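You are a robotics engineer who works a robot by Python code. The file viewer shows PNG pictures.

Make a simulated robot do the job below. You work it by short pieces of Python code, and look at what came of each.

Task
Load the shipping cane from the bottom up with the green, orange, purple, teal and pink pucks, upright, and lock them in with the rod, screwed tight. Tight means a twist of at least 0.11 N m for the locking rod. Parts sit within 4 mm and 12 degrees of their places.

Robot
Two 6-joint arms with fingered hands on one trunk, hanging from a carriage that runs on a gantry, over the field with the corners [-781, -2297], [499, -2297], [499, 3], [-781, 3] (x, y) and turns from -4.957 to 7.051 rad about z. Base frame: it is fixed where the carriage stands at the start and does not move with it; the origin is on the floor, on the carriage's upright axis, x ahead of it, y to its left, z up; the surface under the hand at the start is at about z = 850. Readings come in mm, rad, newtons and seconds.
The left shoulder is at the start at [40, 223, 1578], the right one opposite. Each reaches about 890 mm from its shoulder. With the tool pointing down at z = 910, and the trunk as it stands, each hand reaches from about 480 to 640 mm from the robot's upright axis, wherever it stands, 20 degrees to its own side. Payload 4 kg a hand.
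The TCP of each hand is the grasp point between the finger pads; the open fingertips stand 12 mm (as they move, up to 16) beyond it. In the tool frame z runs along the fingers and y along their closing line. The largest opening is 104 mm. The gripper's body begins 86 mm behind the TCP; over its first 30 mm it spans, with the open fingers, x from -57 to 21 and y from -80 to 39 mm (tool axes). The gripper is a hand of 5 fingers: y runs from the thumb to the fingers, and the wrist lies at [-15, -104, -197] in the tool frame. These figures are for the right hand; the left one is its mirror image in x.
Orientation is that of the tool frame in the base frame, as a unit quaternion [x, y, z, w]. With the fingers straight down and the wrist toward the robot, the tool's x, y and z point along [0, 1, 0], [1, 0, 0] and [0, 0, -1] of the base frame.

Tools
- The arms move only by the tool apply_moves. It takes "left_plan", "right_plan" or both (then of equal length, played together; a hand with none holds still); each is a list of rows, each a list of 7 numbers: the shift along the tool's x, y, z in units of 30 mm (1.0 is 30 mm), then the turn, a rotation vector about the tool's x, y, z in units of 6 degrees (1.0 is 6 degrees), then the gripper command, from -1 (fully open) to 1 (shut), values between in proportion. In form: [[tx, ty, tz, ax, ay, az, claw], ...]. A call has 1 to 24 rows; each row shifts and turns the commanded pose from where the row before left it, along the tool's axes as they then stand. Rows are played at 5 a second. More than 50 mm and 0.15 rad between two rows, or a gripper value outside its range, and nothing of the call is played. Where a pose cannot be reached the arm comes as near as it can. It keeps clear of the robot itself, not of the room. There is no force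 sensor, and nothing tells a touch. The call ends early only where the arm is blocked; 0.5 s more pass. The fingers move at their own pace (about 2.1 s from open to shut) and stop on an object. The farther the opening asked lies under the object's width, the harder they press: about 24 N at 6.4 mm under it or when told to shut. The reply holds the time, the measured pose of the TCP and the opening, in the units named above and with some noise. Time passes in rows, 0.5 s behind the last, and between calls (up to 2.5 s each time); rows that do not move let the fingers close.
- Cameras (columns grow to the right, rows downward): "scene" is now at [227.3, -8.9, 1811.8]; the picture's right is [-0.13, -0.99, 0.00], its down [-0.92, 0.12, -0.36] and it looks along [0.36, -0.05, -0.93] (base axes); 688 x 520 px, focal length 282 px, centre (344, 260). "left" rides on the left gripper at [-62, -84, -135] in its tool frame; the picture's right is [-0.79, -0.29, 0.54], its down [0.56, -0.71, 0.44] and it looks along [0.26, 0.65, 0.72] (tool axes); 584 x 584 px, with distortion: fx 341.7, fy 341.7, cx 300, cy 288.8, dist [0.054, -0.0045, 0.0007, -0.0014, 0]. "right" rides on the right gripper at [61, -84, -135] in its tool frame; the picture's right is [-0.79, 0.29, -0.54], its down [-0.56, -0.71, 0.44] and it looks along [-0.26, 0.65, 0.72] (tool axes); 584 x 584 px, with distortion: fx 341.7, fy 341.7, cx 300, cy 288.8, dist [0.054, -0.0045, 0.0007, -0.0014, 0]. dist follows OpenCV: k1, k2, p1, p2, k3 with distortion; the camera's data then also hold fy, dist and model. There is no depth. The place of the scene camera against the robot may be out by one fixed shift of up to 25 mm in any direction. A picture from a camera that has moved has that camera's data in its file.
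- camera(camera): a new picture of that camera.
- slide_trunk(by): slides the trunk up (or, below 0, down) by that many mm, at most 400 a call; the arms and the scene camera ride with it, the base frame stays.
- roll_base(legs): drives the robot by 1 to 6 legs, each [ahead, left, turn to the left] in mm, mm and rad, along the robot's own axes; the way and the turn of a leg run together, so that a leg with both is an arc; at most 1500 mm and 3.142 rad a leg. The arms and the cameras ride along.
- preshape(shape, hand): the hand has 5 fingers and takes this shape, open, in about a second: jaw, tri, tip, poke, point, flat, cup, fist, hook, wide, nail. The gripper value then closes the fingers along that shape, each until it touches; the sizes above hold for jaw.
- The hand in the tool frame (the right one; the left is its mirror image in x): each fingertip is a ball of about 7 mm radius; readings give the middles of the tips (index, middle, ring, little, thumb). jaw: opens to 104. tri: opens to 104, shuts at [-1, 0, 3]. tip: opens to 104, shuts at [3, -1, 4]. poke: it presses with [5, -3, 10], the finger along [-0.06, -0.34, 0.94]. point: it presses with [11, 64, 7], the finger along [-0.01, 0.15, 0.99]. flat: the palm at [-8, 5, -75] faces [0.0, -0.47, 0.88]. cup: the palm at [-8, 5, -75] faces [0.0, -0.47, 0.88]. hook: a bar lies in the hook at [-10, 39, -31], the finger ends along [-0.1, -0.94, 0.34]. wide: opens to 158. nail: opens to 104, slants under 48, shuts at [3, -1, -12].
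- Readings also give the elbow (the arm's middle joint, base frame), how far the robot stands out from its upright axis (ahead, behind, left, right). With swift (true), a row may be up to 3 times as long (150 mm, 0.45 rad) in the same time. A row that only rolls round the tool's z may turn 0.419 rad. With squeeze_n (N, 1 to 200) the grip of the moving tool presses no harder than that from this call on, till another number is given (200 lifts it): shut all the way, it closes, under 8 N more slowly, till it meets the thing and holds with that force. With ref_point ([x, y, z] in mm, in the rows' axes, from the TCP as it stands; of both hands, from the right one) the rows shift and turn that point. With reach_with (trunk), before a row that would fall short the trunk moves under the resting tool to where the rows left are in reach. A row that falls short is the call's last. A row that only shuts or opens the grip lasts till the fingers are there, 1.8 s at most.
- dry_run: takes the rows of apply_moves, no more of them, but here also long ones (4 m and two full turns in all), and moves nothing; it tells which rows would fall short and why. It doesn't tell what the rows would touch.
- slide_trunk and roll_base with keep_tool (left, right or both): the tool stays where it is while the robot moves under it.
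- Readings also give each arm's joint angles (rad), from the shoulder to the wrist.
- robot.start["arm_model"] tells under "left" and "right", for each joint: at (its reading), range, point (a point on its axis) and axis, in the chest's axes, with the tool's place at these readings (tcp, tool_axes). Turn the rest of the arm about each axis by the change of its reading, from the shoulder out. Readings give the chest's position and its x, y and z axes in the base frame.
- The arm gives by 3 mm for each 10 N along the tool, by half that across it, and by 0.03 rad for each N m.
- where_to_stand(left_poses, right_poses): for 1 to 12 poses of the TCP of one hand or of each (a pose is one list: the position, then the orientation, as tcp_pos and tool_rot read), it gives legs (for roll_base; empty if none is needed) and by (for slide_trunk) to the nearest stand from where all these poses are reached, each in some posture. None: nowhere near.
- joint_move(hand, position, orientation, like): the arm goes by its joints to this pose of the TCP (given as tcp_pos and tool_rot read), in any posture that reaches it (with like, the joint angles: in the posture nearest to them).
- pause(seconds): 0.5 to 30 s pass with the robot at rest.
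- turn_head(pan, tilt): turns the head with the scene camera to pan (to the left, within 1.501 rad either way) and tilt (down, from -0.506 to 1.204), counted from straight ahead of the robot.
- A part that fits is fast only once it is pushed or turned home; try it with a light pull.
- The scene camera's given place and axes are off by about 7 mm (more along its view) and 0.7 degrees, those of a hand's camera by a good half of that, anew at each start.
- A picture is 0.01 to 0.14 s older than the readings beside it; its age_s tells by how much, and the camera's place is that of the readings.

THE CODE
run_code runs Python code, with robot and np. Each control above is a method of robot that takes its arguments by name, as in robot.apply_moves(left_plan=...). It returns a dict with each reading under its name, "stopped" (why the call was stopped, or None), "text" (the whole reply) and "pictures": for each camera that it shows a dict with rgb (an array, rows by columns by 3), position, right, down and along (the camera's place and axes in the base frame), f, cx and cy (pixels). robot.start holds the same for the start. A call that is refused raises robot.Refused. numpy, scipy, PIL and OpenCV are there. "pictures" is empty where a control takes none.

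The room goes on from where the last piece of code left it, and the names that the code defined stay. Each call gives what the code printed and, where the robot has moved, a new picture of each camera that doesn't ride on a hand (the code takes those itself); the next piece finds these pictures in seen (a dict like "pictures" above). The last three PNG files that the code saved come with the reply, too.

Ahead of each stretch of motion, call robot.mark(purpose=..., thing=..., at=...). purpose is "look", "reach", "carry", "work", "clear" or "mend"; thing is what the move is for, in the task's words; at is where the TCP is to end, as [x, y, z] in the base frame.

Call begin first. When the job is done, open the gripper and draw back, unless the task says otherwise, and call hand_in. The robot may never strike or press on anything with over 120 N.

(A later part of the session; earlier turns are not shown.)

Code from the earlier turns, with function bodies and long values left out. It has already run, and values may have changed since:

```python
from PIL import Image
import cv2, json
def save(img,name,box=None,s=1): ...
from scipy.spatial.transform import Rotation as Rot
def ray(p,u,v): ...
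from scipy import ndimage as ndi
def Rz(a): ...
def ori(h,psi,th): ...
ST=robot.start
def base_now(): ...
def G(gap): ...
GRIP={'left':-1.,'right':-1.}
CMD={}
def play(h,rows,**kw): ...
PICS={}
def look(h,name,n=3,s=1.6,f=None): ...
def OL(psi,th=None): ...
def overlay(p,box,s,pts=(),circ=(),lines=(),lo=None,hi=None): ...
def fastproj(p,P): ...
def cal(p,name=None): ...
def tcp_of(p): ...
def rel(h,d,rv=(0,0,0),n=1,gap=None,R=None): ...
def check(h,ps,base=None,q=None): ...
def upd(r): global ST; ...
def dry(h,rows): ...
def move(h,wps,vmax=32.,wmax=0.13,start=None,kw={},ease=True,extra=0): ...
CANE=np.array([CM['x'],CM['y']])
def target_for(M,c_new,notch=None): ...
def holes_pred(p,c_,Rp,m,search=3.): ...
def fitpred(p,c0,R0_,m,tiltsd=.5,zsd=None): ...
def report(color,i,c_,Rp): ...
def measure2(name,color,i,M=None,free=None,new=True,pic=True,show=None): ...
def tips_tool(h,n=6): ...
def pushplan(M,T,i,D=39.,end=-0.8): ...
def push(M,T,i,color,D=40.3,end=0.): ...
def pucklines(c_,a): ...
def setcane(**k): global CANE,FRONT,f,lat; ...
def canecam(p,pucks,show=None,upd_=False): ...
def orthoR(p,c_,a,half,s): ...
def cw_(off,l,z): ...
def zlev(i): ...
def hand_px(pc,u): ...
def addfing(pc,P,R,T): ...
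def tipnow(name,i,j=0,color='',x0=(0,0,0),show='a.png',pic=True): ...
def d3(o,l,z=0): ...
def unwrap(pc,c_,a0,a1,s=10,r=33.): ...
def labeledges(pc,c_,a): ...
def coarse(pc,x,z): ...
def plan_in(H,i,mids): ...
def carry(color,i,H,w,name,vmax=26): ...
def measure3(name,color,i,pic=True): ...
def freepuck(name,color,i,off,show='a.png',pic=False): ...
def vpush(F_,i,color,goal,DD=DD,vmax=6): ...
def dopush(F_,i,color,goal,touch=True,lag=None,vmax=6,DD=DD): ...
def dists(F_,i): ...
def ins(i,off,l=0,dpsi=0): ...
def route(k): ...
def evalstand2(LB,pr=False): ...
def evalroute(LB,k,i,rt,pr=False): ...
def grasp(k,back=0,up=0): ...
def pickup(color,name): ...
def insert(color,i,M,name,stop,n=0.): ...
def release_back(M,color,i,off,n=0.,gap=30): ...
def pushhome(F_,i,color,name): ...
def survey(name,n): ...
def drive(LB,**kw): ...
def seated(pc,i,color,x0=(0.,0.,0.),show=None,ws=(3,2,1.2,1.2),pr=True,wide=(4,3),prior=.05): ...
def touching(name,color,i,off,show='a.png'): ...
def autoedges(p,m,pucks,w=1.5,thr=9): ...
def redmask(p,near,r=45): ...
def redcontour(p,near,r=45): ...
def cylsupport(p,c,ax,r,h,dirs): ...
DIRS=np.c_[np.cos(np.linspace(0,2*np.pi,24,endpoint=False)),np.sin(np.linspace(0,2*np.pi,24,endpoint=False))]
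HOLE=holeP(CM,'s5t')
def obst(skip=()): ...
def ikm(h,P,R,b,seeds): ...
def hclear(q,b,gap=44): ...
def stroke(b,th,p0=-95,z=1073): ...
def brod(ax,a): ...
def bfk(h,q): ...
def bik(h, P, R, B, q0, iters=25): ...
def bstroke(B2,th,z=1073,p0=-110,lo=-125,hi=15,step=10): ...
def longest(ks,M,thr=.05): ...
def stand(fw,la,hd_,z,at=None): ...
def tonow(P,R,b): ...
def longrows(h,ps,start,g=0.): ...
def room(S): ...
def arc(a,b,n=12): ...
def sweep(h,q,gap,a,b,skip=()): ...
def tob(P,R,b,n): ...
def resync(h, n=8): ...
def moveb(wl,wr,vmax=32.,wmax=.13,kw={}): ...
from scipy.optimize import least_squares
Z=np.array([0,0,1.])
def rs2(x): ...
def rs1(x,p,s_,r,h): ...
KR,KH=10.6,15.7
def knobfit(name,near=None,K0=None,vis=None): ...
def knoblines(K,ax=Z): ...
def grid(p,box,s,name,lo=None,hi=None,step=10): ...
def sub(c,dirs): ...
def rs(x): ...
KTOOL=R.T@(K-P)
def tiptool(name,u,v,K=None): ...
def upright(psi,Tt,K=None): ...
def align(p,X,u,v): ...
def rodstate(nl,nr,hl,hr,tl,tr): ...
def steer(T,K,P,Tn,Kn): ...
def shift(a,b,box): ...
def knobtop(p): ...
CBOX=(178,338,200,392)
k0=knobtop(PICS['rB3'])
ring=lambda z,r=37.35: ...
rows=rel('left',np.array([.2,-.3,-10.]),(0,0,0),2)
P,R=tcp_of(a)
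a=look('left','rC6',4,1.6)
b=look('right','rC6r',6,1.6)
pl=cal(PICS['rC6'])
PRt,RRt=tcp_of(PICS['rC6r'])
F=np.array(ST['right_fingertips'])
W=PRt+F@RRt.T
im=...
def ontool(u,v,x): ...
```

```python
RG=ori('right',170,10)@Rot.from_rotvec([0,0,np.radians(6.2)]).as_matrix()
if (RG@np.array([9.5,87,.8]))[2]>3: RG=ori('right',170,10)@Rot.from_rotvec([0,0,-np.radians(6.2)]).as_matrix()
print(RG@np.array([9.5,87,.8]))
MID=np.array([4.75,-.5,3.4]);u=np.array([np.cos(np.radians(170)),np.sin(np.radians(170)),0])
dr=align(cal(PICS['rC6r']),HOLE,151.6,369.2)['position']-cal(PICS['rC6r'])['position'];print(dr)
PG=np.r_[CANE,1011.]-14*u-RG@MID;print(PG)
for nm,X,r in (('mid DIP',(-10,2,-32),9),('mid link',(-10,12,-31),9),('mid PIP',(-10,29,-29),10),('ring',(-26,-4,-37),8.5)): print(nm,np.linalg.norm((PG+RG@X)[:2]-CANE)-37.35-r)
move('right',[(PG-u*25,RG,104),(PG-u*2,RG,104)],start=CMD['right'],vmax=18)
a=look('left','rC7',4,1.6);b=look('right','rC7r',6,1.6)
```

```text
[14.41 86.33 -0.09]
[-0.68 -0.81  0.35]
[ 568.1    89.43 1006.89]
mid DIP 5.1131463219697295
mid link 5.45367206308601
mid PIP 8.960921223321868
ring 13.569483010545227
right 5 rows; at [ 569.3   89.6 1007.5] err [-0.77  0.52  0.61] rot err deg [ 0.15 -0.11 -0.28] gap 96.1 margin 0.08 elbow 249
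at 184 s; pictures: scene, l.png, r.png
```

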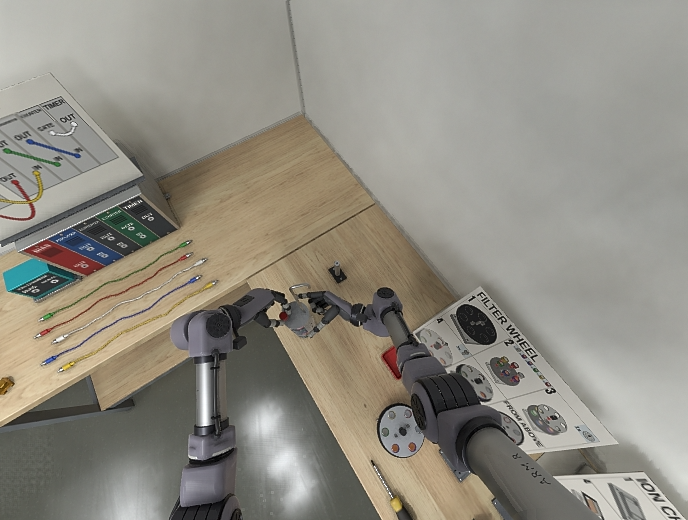

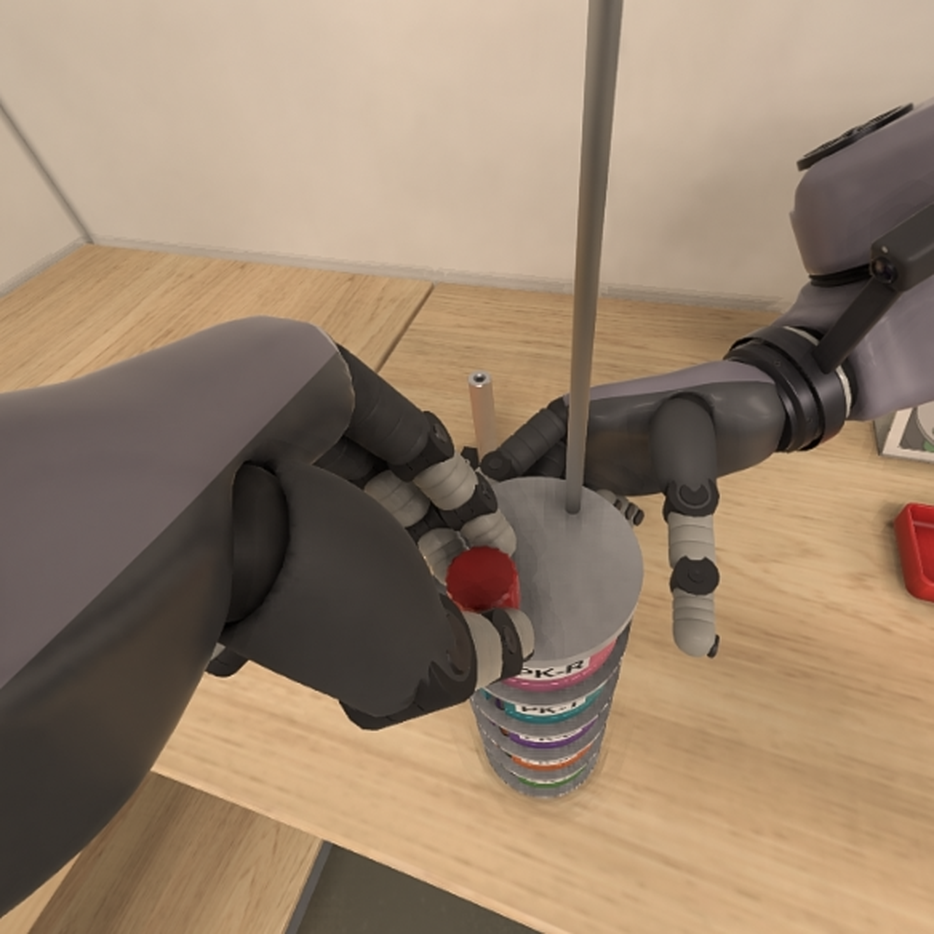

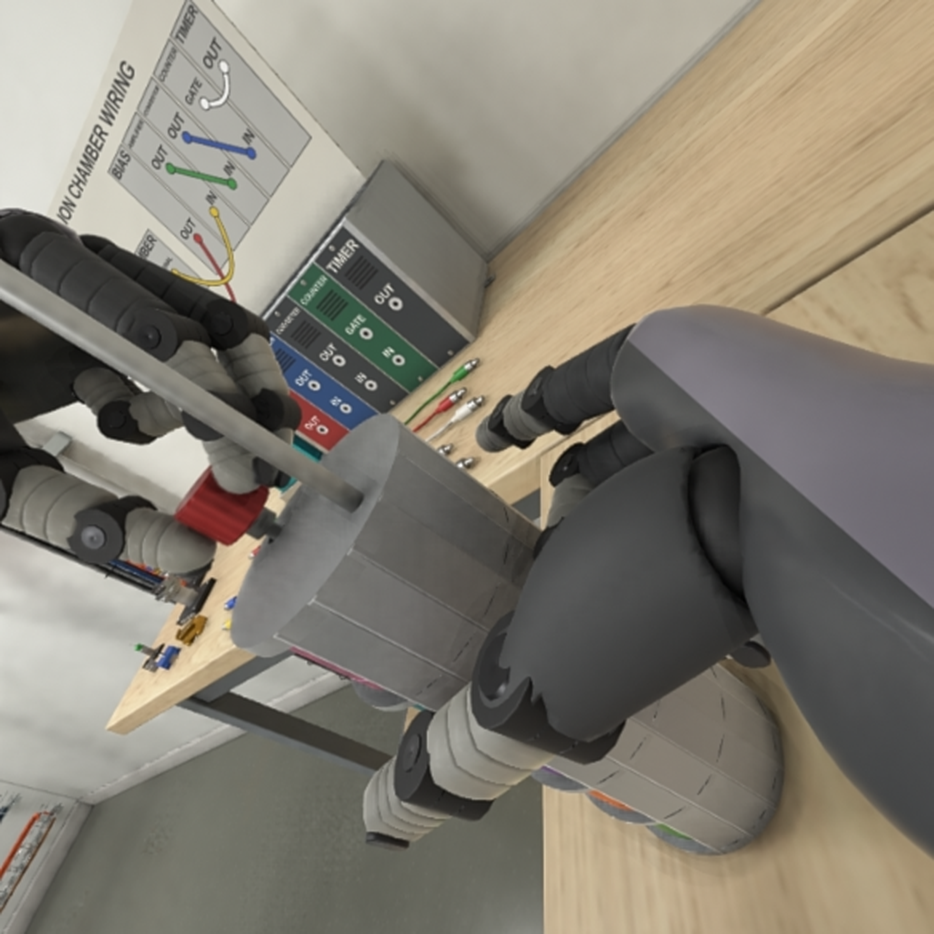

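```python
pr=cal(PICS['rC7r']);PRt,RRt=tcp_of(PICS['rC7r']);F=np.array(ST['right_fingertips'])
def topfit(p,C0=None,z0=1054.4,show=None,arcs=((-100,60),(75,110),(195,275))):
    # fit the top plate's rim (x,y,z) in a right-camera picture
    g=cv2.GaussianBlur(p['rgb'].astype(np.float32),(0,0),.7);x=np.r_[CANE if C0 is None else C0,z0]
    A=np.radians(np.concatenate([np.arange(a,b,2.) for a,b in arcs]));U=np.c_[np.cos(A),np.sin(A),0*A]*37.35
    for w in (4,2.5,1.5,1.2):
        uv=fastproj(p,x+U);tn=fastproj(p,x+U@Rz(.01).T)-uv;n=np.c_[tn[:,1],-tn[:,0]];n/=np.linalg.norm(n,axis=1)[:,None]
        s=np.arange(-w,w+.01,.1);Q=uv[:,None]+s[None,:,None]*n[:,None]
        sm=lambda Q:np.stack([ndi.map_coordinates(g[...,c],[Q[...,1],Q[...,0]],order=1) for c in range(3)],-1)
        gr=np.linalg.norm(sm(Q+.5*n[:,None])-sm(Q-.5*n[:,None]),axis=-1);k=gr.argmax(1);ok=(gr.max(1)>5)&(k>0)&(k<len(s)-1);E=Q[np.arange(len(k)),k]
        r=least_squares(lambda y:np.r_[((fastproj(p,y+U)-E)*n).sum(1)[ok],.02*(y-x)],x,loss='soft_l1',f_scale=.3);x=r.x
    if show: Image.fromarray(overlay(p,show,5,lines=[x+U])).save('r.png')
    return x,ok.sum(),np.median(np.abs(r.fun))
x,n_,e=topfit(pr,show=(120,240,320,460));print(x,n_,e)
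d=np.r_[CANE,1054.4]-x;W=PRt+d+F[[0,4]]@RRt.T
print('tips rel axis',W-np.r_[CANE,1011],'along/lat',[( (w[:2]-CANE)@u[:2],np.cross(u[:2],w[:2]-CANE)) for w in W])
grid(pr,(135,295,205,360),13,'s.png')
```

```text
[ 549.85   94.02 1053.89] 120 0.1684688783617153
tips rel axis [[ 26.62  55.72   0.28]
 [  5.85 -60.61   2.01]] along/lat [(np.float64(-16.541746853214562), array(-59.49)), (np.float64(-16.28502727713426), array(58.67))]
at 184 s; pictures: r.png, s.png
```

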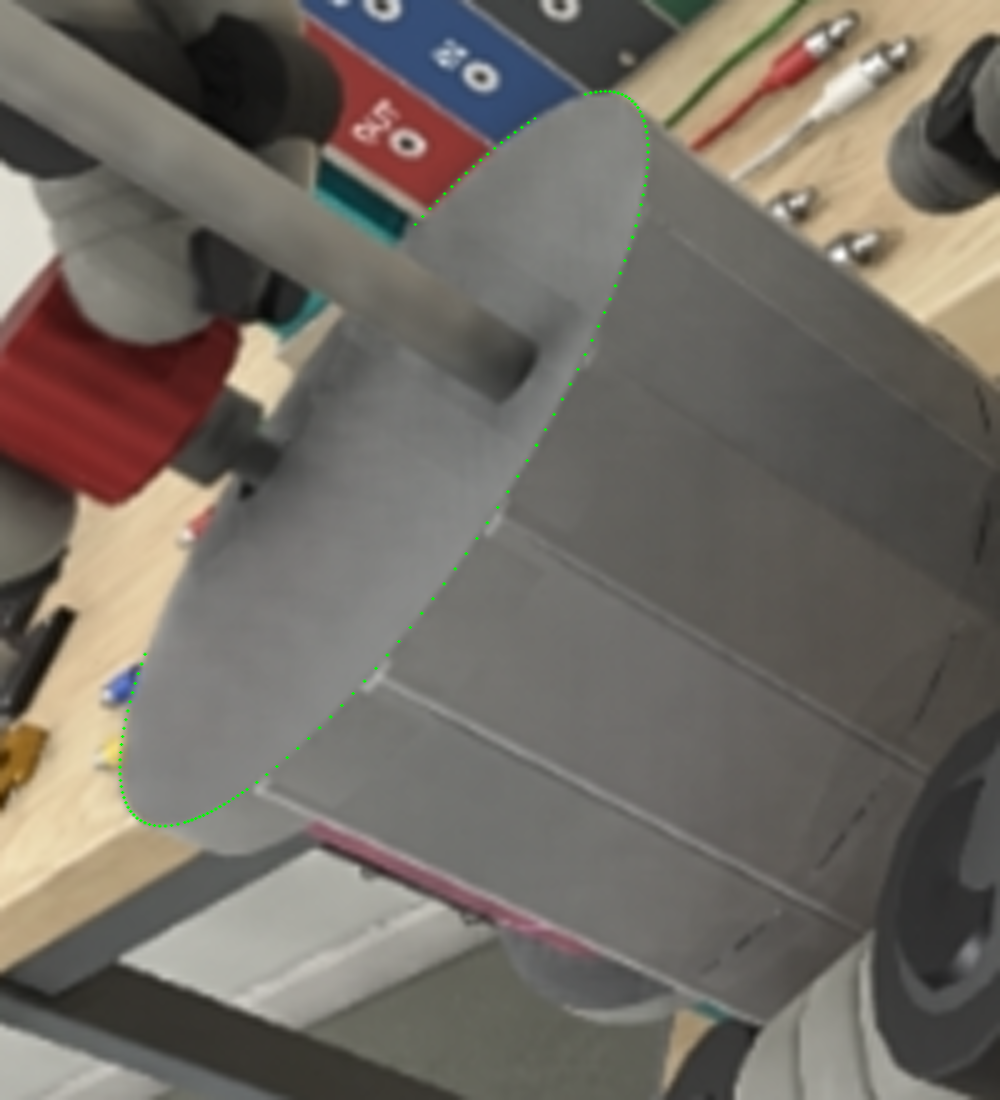

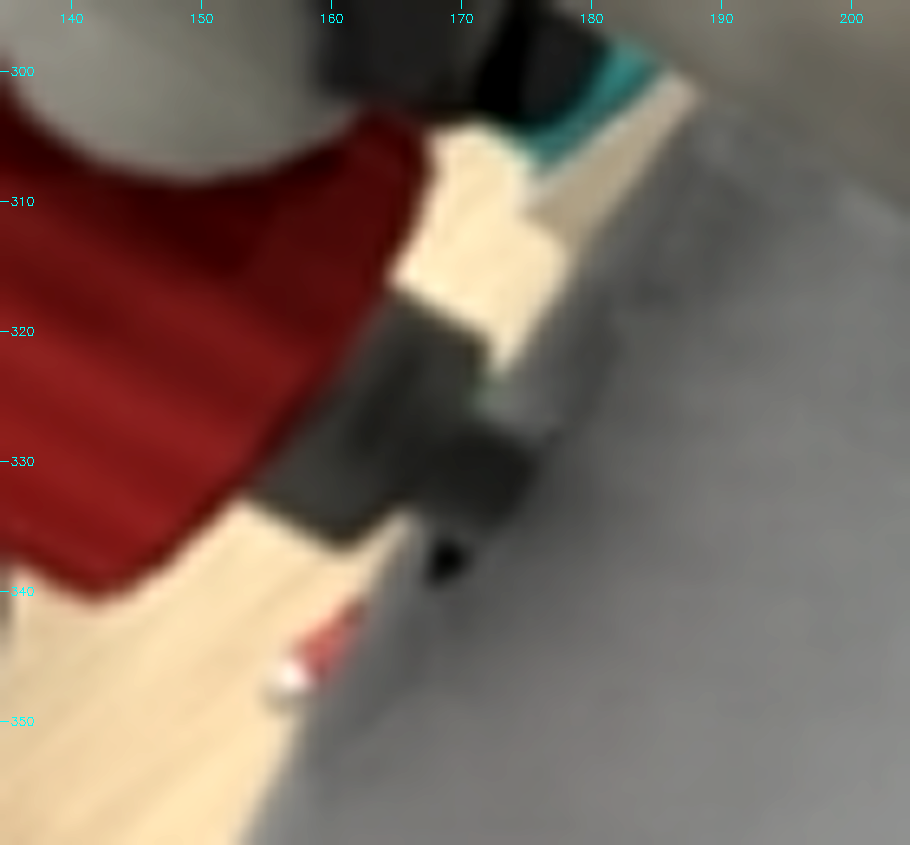

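```python
rows=rel('right',u*3.2+[0,0,-.8],(0,0,0),1,gap=104)+[[0,0,0,0,0,0,-1.]]+[[0,0,0,0,0,0,1.]];assert 'every row' in dry('right',rows)
play('right',rows,squeeze_n=6);print(ST['right_finger_gap'],ST['right_fingertips'],ST['left_finger_gap'],ST['time'])
a=look('left','rC8',4,None);b=look('right','rC8r',6,None)
pr=cal(b);PRt,RRt=tcp_of(b);x,n_,e=topfit(pr);print(x,n_,e,PRt-CMD['right'][0]);d=np.r_[CANE,1054.4]-x;F=np.array(ST['right_fingertips']);W=PRt+d+F[[0,4]]@RRt.T
print('tips rel axis',W-np.r_[CANE,1011],'r',np.linalg.norm(W[:,:2]-CANE,axis=1),'along',(W[:,:2]-CANE)@u[:2])
print('cane in left pic',shift(PICS['rC7'],a,(340,290,410,420)))
save(a['rgb'],'l.png',(230,250,480,530),3.4);save(b['rgb'],'r.png',(80,220,400,540),3)
```

```text
67.3 [[8.6, 39.8, 4.1], [-10.0, -3.4, -52.1], [-26.0, -6.8, -59.4], [-42.3, -10.1, -65.6], [0.5, -41.4, 3.0]] 14.2 188.9
[ 550.43   94.45 1055.48] 122 0.11833901219537801 [0.2  1.27 1.12]
tips rel axis [[ 19.14  37.15  -1.27]
 [  5.67 -43.34  -0.65]] r [41.79 43.71] along [-12.4  -13.11]
cane in left pic [-0.37  0.05]
at 189 s; pictures: scene, l.png, r.png
```

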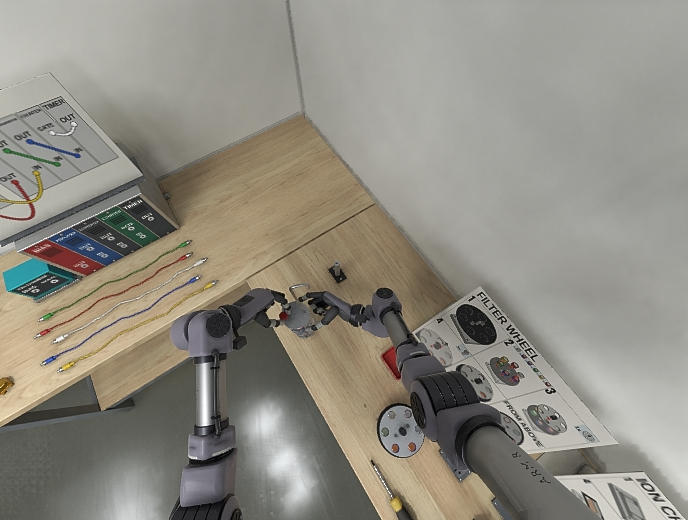

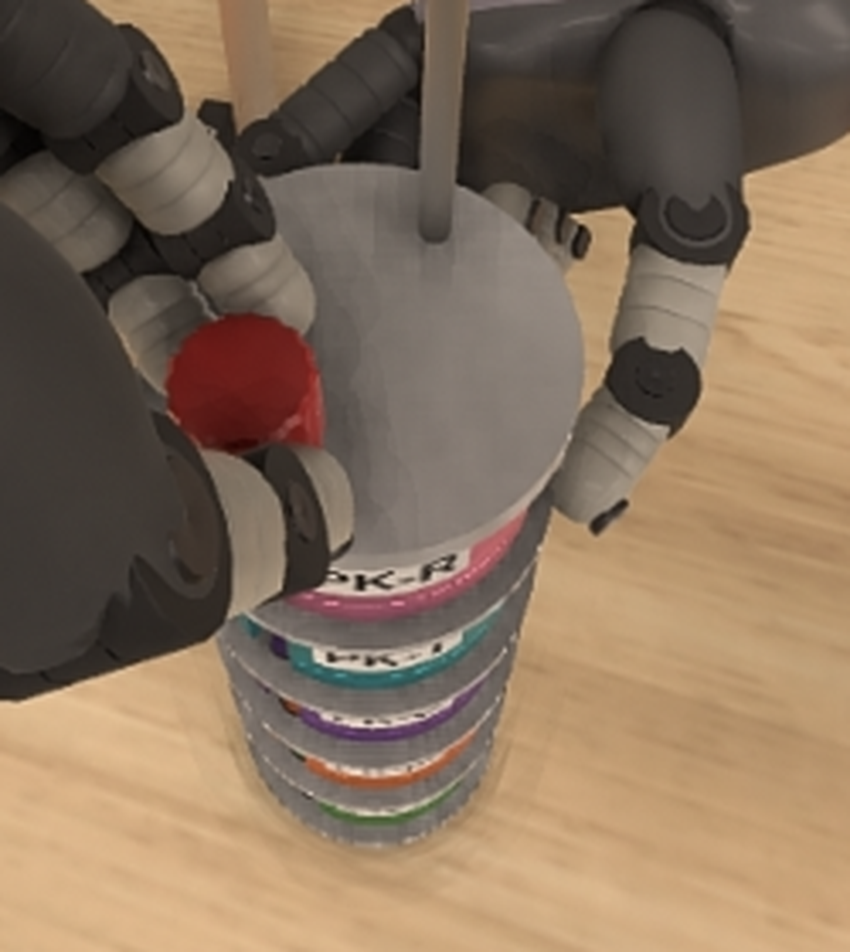

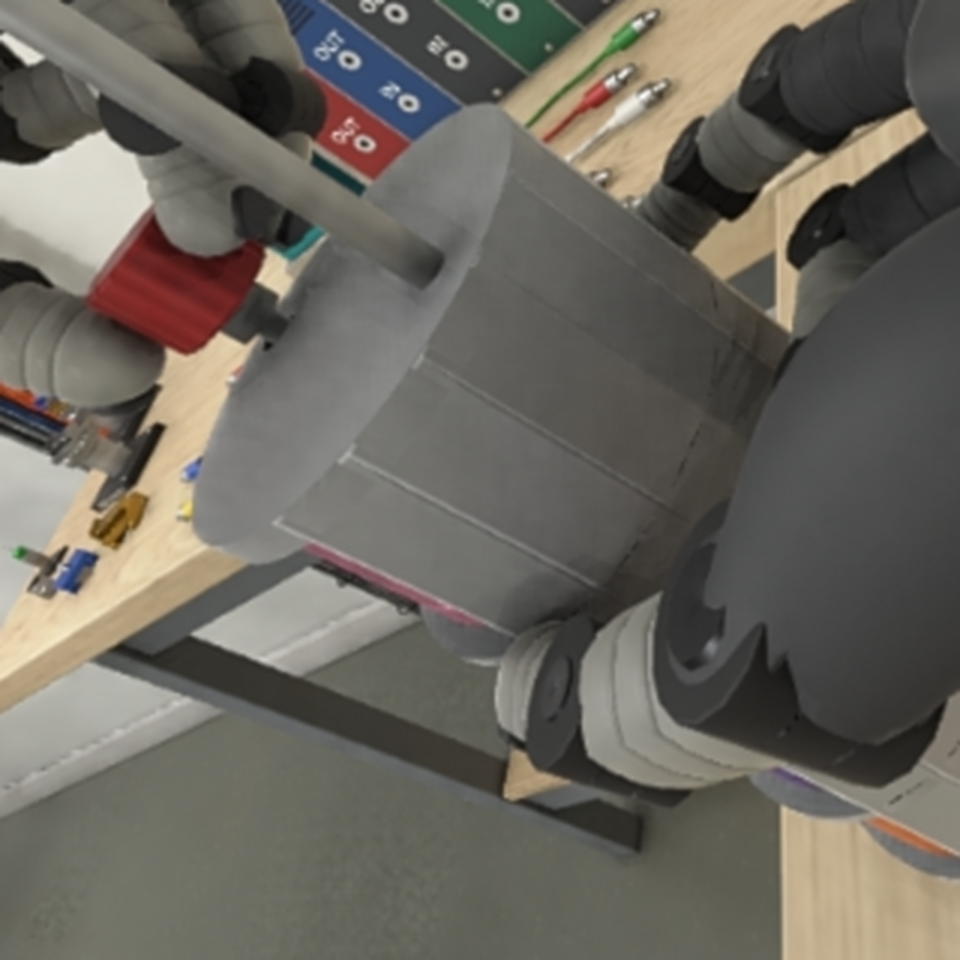

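```python
P,R=tcp_of(PICS['rC8']);print('actual-cmd',P-CMD['left'][0]);P0,R0=CMD['left']
psi0=np.degrees(np.arctan2(R0[1,1],R0[0,1]))-90;print('psi',psi0,'pitch',np.degrees(np.arcsin(-R0[2,2])))
AX=HOLE[:2]+[-.4,1.0]   # the rod's axis in the left arm's own coordinates
print('knob cmd',P0+R0@KTOOL,'knob actual',P+R@KTOOL,AX)
def arcrows(start,Kt,dpsi,K1,n,g,R1=None,ease=True):
    P,R=start;K0=P+R@Kt;w=np.ones(n)
    if ease and n>3: w[0]=w[-1]=.55
    us=np.cumsum(w)/w.sum();rows=[];ps=[];Rs=R
    dv=np.zeros(3) if R1 is None else Rot.from_matrix((Rz(np.radians(dpsi))@Rs).T@R1).as_rotvec()
    for i,u_ in enumerate(us):
        R2=Rz(np.radians(dpsi)*u_)@Rs@Rot.from_rotvec(dv*u_).as_matrix();P2=K0+(np.array(K1)-K0)*min(1,u_*1.5)-R2@Kt
        rows.append([*map(float,R.T@(P2-P)/30),*map(float,Rot.from_matrix(R.T@R2).as_rotvec()/np.radians(6)),float(g if np.isscalar(g) else g[i])]);ps.append((P2,R2));P,R=P2,R2
    return rows,ps
Kz=(P+R@KTOOL)[2]
rows,ps=arcrows(CMD['left'],KTOOL,-117-psi0,np.r_[AX,Kz-1.2],9,1.)
print(check('left',ps),dry('left',rows)[:200],np.abs(np.linalg.norm(np.array(rows)[:,3:6],axis=1)).max()*np.radians(6))
q=check('left',ps)[3];print('handle clearance',hclear(q,base_now(),18),hclear(q,base_now(),36))
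```

```text
actual-cmd [-0.39  1.28 -1.01]
psi -55.02931660289743 pitch 60.88450765331
knob cmd [ 524.47  101.06 1074.06] knob actual [ 524.08  102.35 1073.04] [523.29 102.76]
([], np.float64(0.05), np.float64(0.11), array([ 0.38, -0.1 ,  1.2 ,  0.64, -1.96, -1.21]), 222) every row is in reach
left fingertips at the last pose, as now bent (base frame): [[531.0, 91.0, 1075.0], [539.0, 104.0, 1066.0], [544.0, 156.0, 1119.0], [549.0, 172.0, 1116.0], [507.0, 111.0, 1072.0] 0.13352993394943533
handle clearance 13.939192228693901 9.094500810393004
at 189 s; pictures: scene
```

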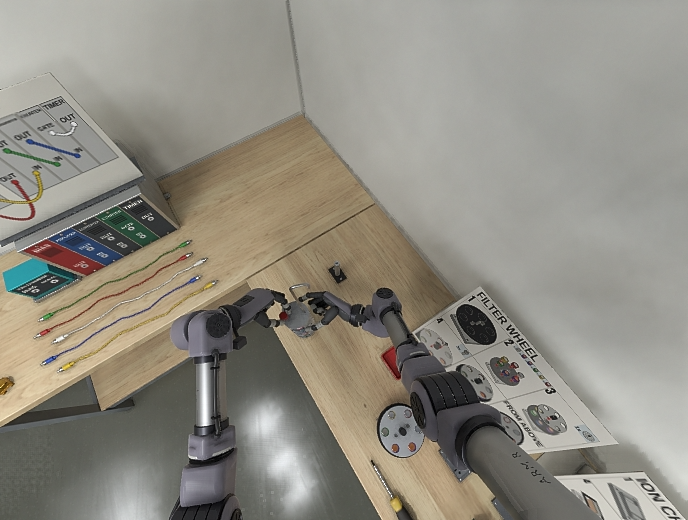

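```python
robot.mark(purpose='work',thing='locking rod',at=[float(x) for x in ps[-1][0]])
play('left',rows);CMD['left']=ps[-1];TURN=62.
a=look('left','rD0',4,None);b=look('right','rD0r',6,None);P,R=tcp_of(a)
print('knob',P+R@KTOOL,P-CMD['left'][0],ST['left_finger_gap'],ST['left_fingertips'],ST['right_fingertips'][0],ST['right_fingertips'][4],ST['time'])
print('cane px',shift(PICS['rC8r'],b,(185,330,250,400)),topfit(cal(b)))
save(a['rgb'],'l.png',(200,230,480,530),3.2);save(b['rgb'],'r.png',(80,220,400,540),3)
```

```text
knob [ 523.23  104.18 1070.84] [-0.06  1.43 -1.01] 14.2 [[-6.8, 12.8, 4.0], [9.8, 13.1, 3.6], [27.0, -4.3, -66.5], [42.8, -7.7, -70.7], [0.9, -17.1, 3.1]] [8.6, 39.8, 4.1] [-0.5, -38.9, 3.5] 191.2
cane px [6.27 4.81] (array([ 552.5 ,   92.04, 1056.58]), np.int64(74), np.float64(0.3841018810679907))
at 191 s; pictures: scene, l.png, r.png
```

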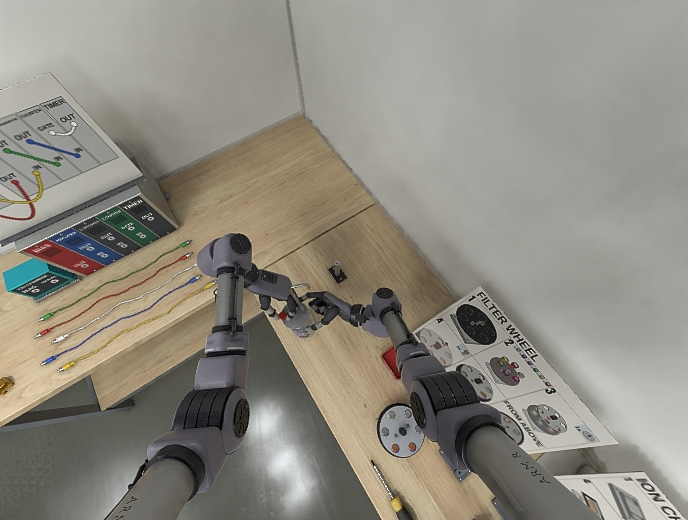

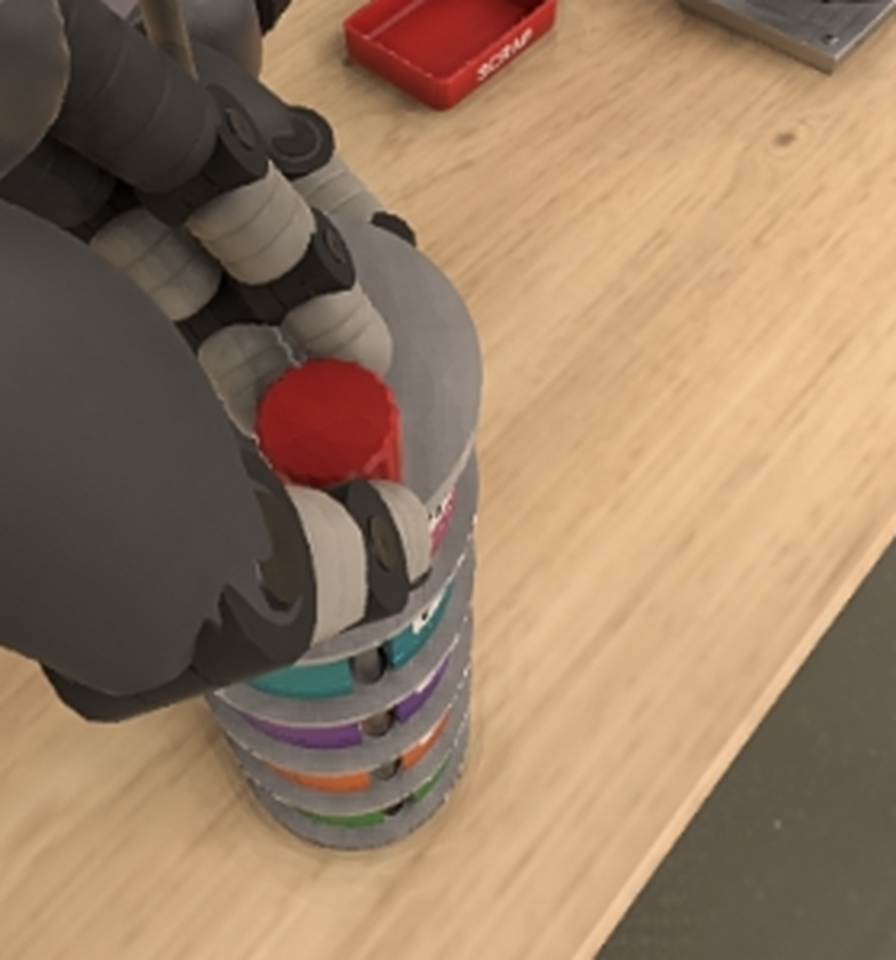

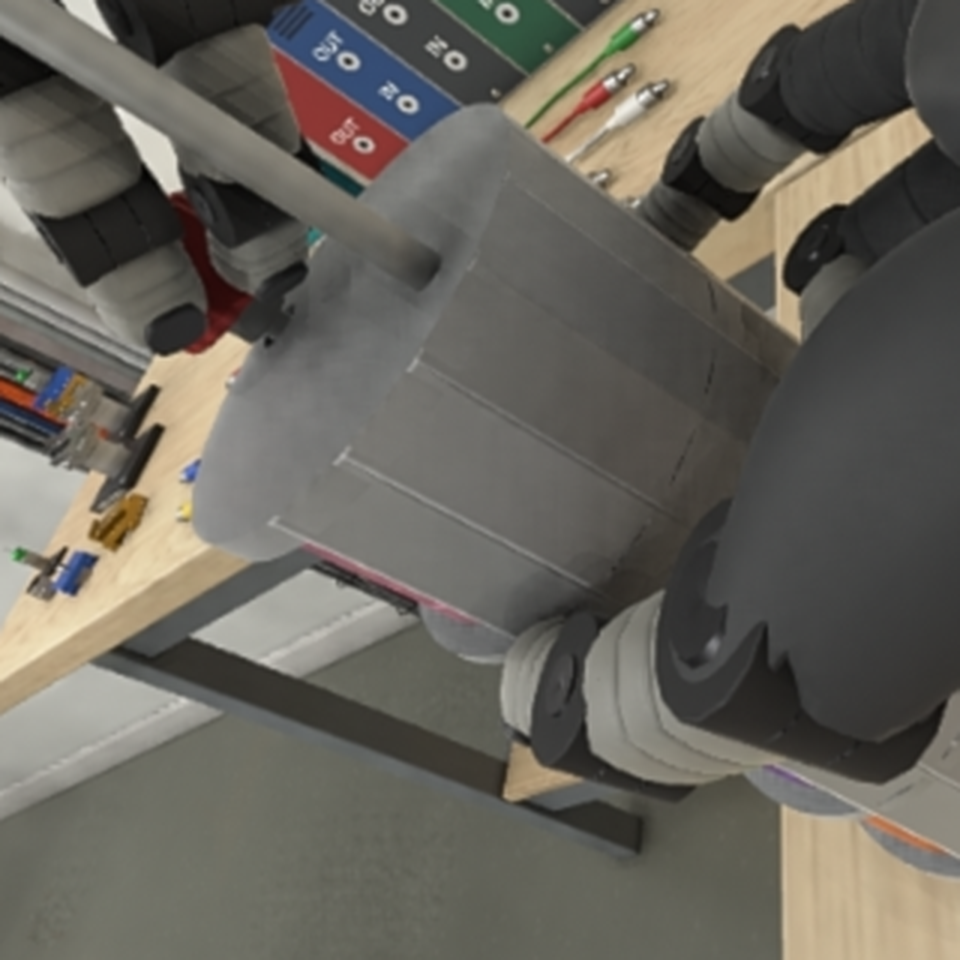

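```python
def side(ps_,box,s,name,lo=20,hi=160):
    ims=[]
    for p in ps_:
        grid(p,box,s,'tmp.png',lo,hi);ims.append(np.array(Image.open('tmp.png')))
    Image.fromarray(np.concatenate(ims,1)).save(name)
side([PICS['rC8r'],PICS['rD0r']],(145,305,190,350),14,'r.png')
side([PICS['rC8'],PICS['rD0']],(272,335,332,395),10,'l.png',10,200)
```

```text
at 191 s; pictures: r.png, tmp.png, l.png
```

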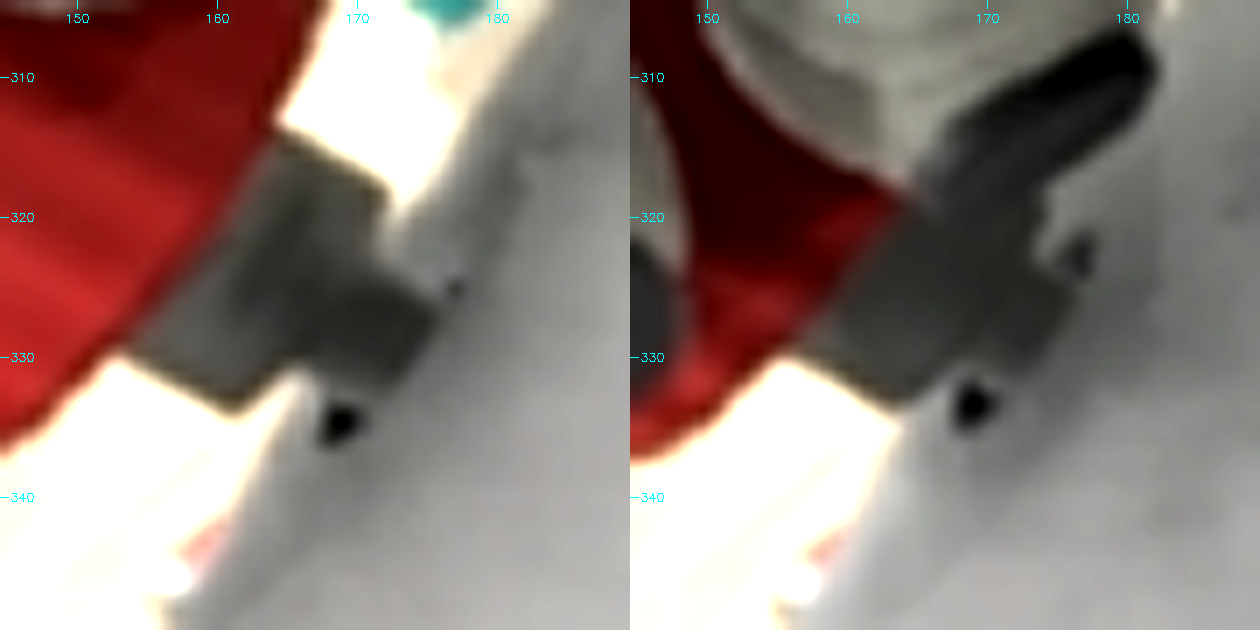

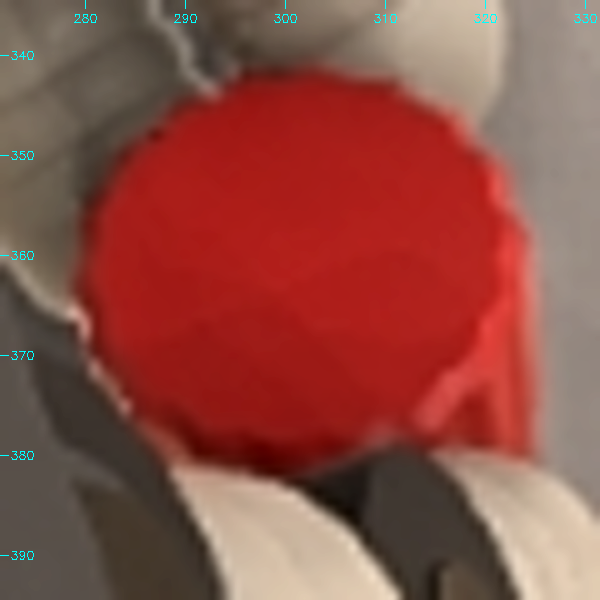

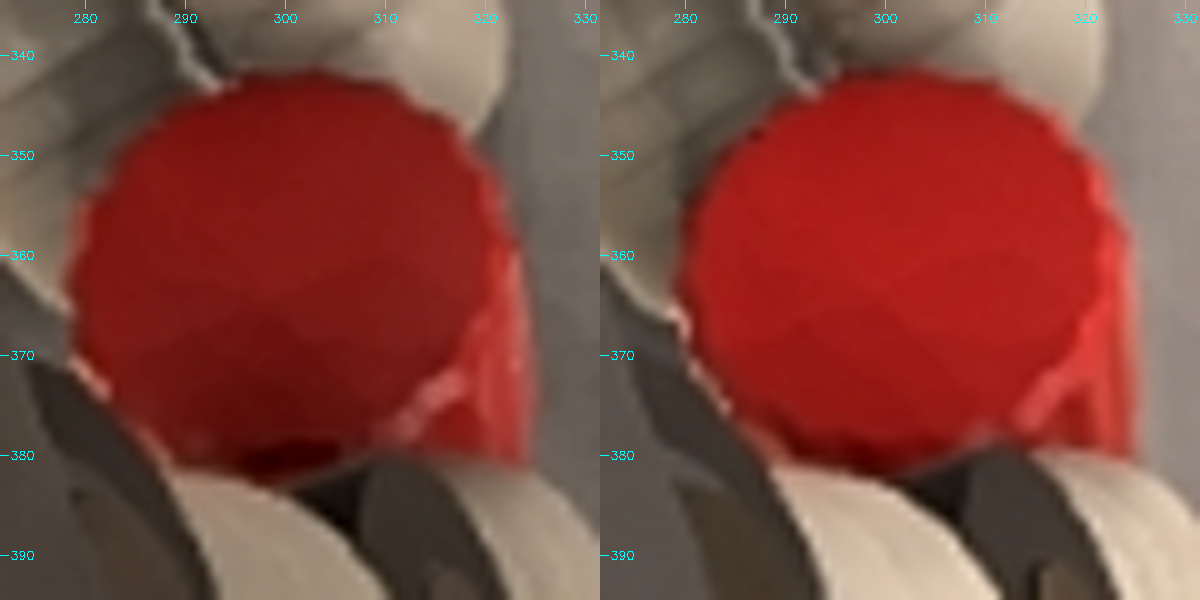

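```python
KT2=np.array([1.0,-.4,3.6]);AX=np.array([523.5,102.3]);Kz=1071.9
P0,R0=CMD['left'];psi=lambda R:np.degrees(np.arctan2(R[1,1],R[0,1]))-90
for pe in (-8,-12,-16,-20):
    rows,ps=arcrows(CMD['left'],KT2,pe-psi(R0),np.r_[AX,Kz+.6],14,G(34),R1=OL(pe,50))
    r2,ps2=arcrows(ps[-1],KT2,-118-pe,np.r_[AX,Kz],8,1.)
    print(pe,check('left',ps)[:2],dry('left',rows+r2)[:110].split('\n')[0])
```

```text
-8 ([12, 13], np.float64(0.0)) left hand would fall short: row 14 (row 14: the arm would meet the robot's body; short by 1.0 mm and 0.087 rad
-12 ([13], np.float64(0.0)) every row is in reach
-16 ([], np.float64(0.04)) every row is in reach
-20 ([], np.float64(0.07)) every row is in reach
at 191 s; pictures: scene
```

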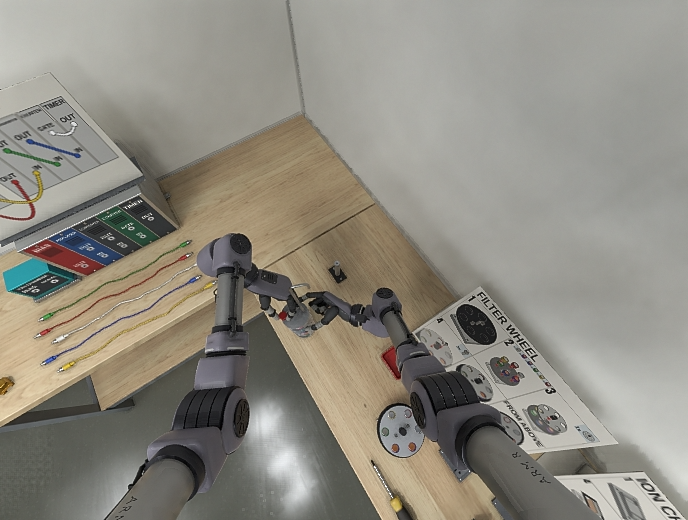

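```python
PA,PE=-17.,-118.
def back(Kz,gap=34,pa=PA,n=None):
    dp=pa-psi(CMD['left'][1]);n=n or int(np.ceil(abs(dp)/8.2+.9))
    rows,ps=arcrows(CMD['left'],KT2,dp,np.r_[AX,Kz],n,G(gap),R1=OL(pa,50))
    rows=[[0,0,0,0,0,0,G(gap)]]+rows;assert np.linalg.norm(np.array(rows)[:,3:6],axis=1).max()*np.radians(6)<.15
    t=dry('left',rows);assert 'every row' in t,t
    ok=play('left',rows);CMD['left']=ps[-1];assert ok
def views(nm,nl=3,nr=6):
    a=look('left',nm,nl,None);b=look('right',nm+'r',nr,None);P,R=tcp_of(a)
    print(nm,'t',ST['time'],'KT at',P+R@KT2,'err',P-CMD['left'][0],'gap',ST['left_finger_gap'],np.array(ST['left_fingertips'])[[0,1,4]].tolist(),'R',ST['right_fingertips'][0],ST['right_fingertips'][4])
    return a,b
back(Kz+.8)
a,b=views('rD1')
side([PICS['rC8r'],PICS['rD1r']],(145,305,190,350),14,'r.png');save(a['rgb'],'l.png',(200,230,480,530),3.2);save(b['rgb'],'s.png',(80,220,400,540),3)
```

```text
rD1 t 195.7 KT at [ 522.09  102.08 1073.39] err [-1.41 -0.21  0.69] gap 36.3 [[-8.3, 23.7, 4.0], [9.7, 24.4, 3.8], [-0.2, -25.5, 2.0]] R [8.6, 39.8, 4.1] [-0.2, -39.1, 2.7]
at 196 s; pictures: scene, r.png, l.png, s.png
```

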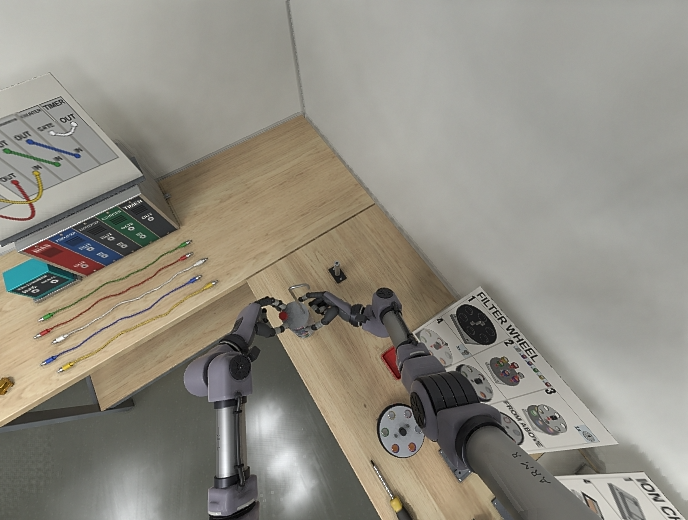

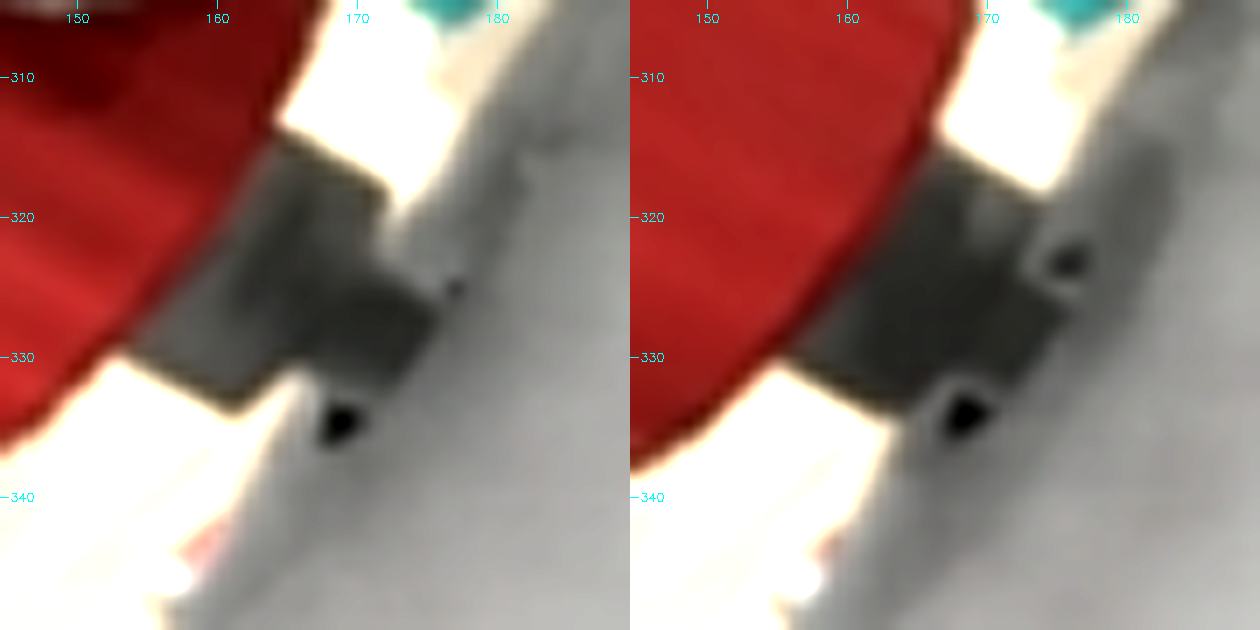

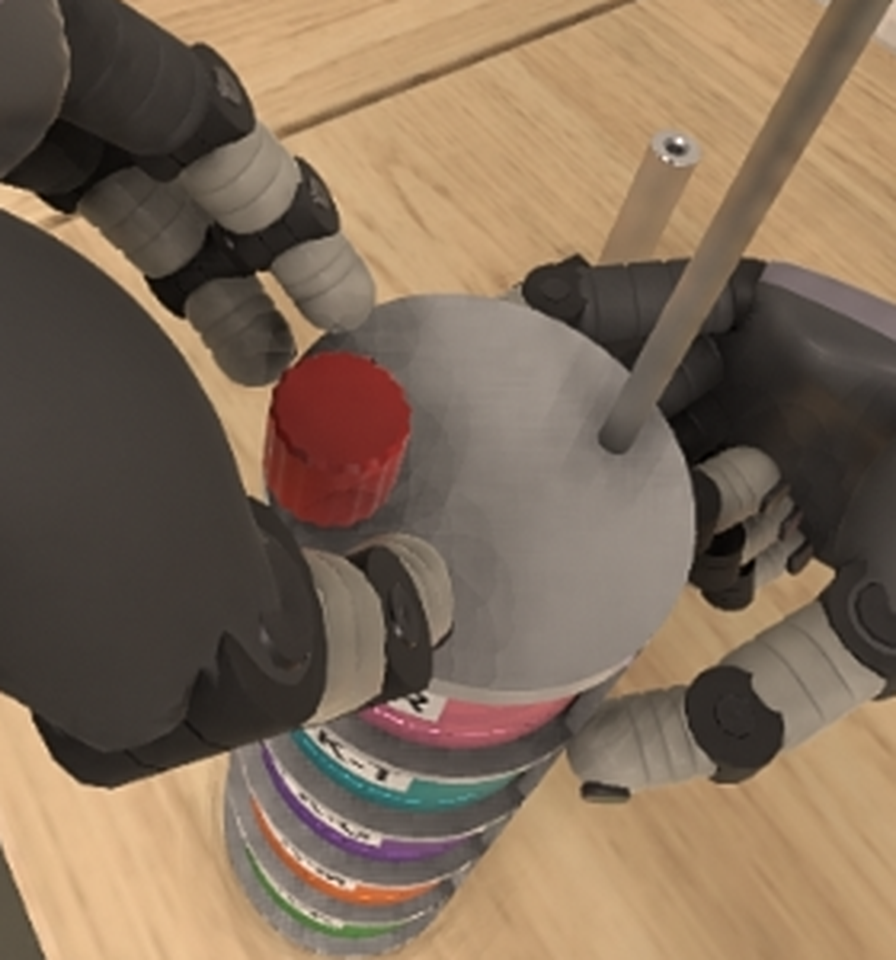

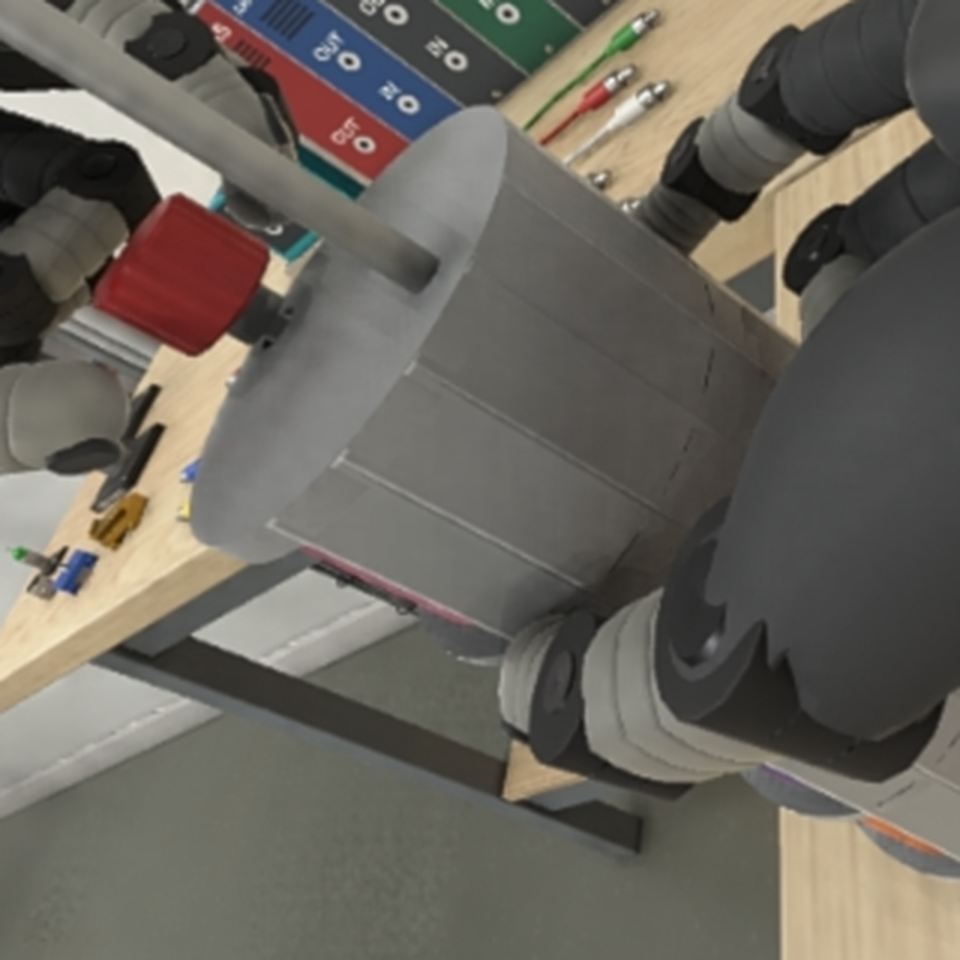

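```python
KH=16.4
def knobmeas(nm,pr_=True):
    a,b=PICS[nm],PICS[nm+'r'];pl=cal(a);pr=cal(b)
    x,n_,e=topfit(pr,C0=TOP0[:2],z0=TOP0[2],arcs=((-100,60),(200,275)))
    hole=x+[*(HOLE[:2]-CANE),0]
    cr=redcontour(pr,fastproj(pr,(hole+[0,0,17])[None])[0],42);sr=(cr@DIRS.T).max(0)
    side_=np.cross(hole-pr['position'],Z);side_/=np.linalg.norm(side_)
    s=least_squares(lambda y:cylsupport(pr,hole+side_*y[0]+Z*y[1],Z,y[2],y[3],DIRS)-sr,[0,17,KR,KH],loss='soft_l1',f_scale=.3)
    # left camera: knob in the tool frame
    P,R=tcp_of(a);cl=redcontour(pl,(303,368),45);sl=(cl@DIRS.T).max(0);xl,nl_,el=topfit(pl,C0=TOP0[:2],z0=TOP0[2],arcs=((-130,-35),(15,80)))
    zk=xl[2]+s.x[1];t=least_squares(lambda y:cylsupport(pl,np.r_[y,zk],Z,KR,KH,DIRS)-sl,AX,loss='soft_l1',f_scale=.3);K=np.r_[t.x,zk]
    if pr_: print('right: top',x,n_,round(e,2),'knob side,z,r,h',s.x,'bottom above plate %.2f'%(s.x[1]-s.x[3]/2),'res %.2f'%np.abs(s.fun).max(),'\n left: top',xl,nl_,'knob',K,'in tool',R.T@(K-P),'res %.2f'%np.abs(t.fun).max())
    return s.x,K,x,xl
TOP0=np.array([550.2,94.2,1054.8])
m=knobmeas('rD1')
pr=cal(PICS['rD1r']);hole=m[2]+[*(HOLE[:2]-CANE),0];t_=np.linspace(0,2*np.pi,40)[:,None];rg=lambda c,r:c+r*np.c_[np.cos(t_),np.sin(t_),0*t_]
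side_=np.cross(hole-pr['position'],Z);side_/=np.linalg.norm(side_);c0=hole+side_*m[0][0]
Image.fromarray(overlay(pr,(105,275,195,350),11,lines=knoblines(c0+Z*m[0][1])+[rg(hole,4.2),rg(c0+Z*2.2,4.5)],lo=10,hi=200)).save('r.png')
```

```text
right: top [ 549.84   94.95 1055.52] 94 0.12 knob side,z,r,h [ 0.34 17.47 10.1  17.14] bottom above plate 8.90 res 2.02 
 left: top [ 549.95   93.17 1055.84] 76 knob [ 523.57  102.73 1073.31] in tool [0.1  0.65 4.44] res 0.87
at 196 s; pictures: r.png
```

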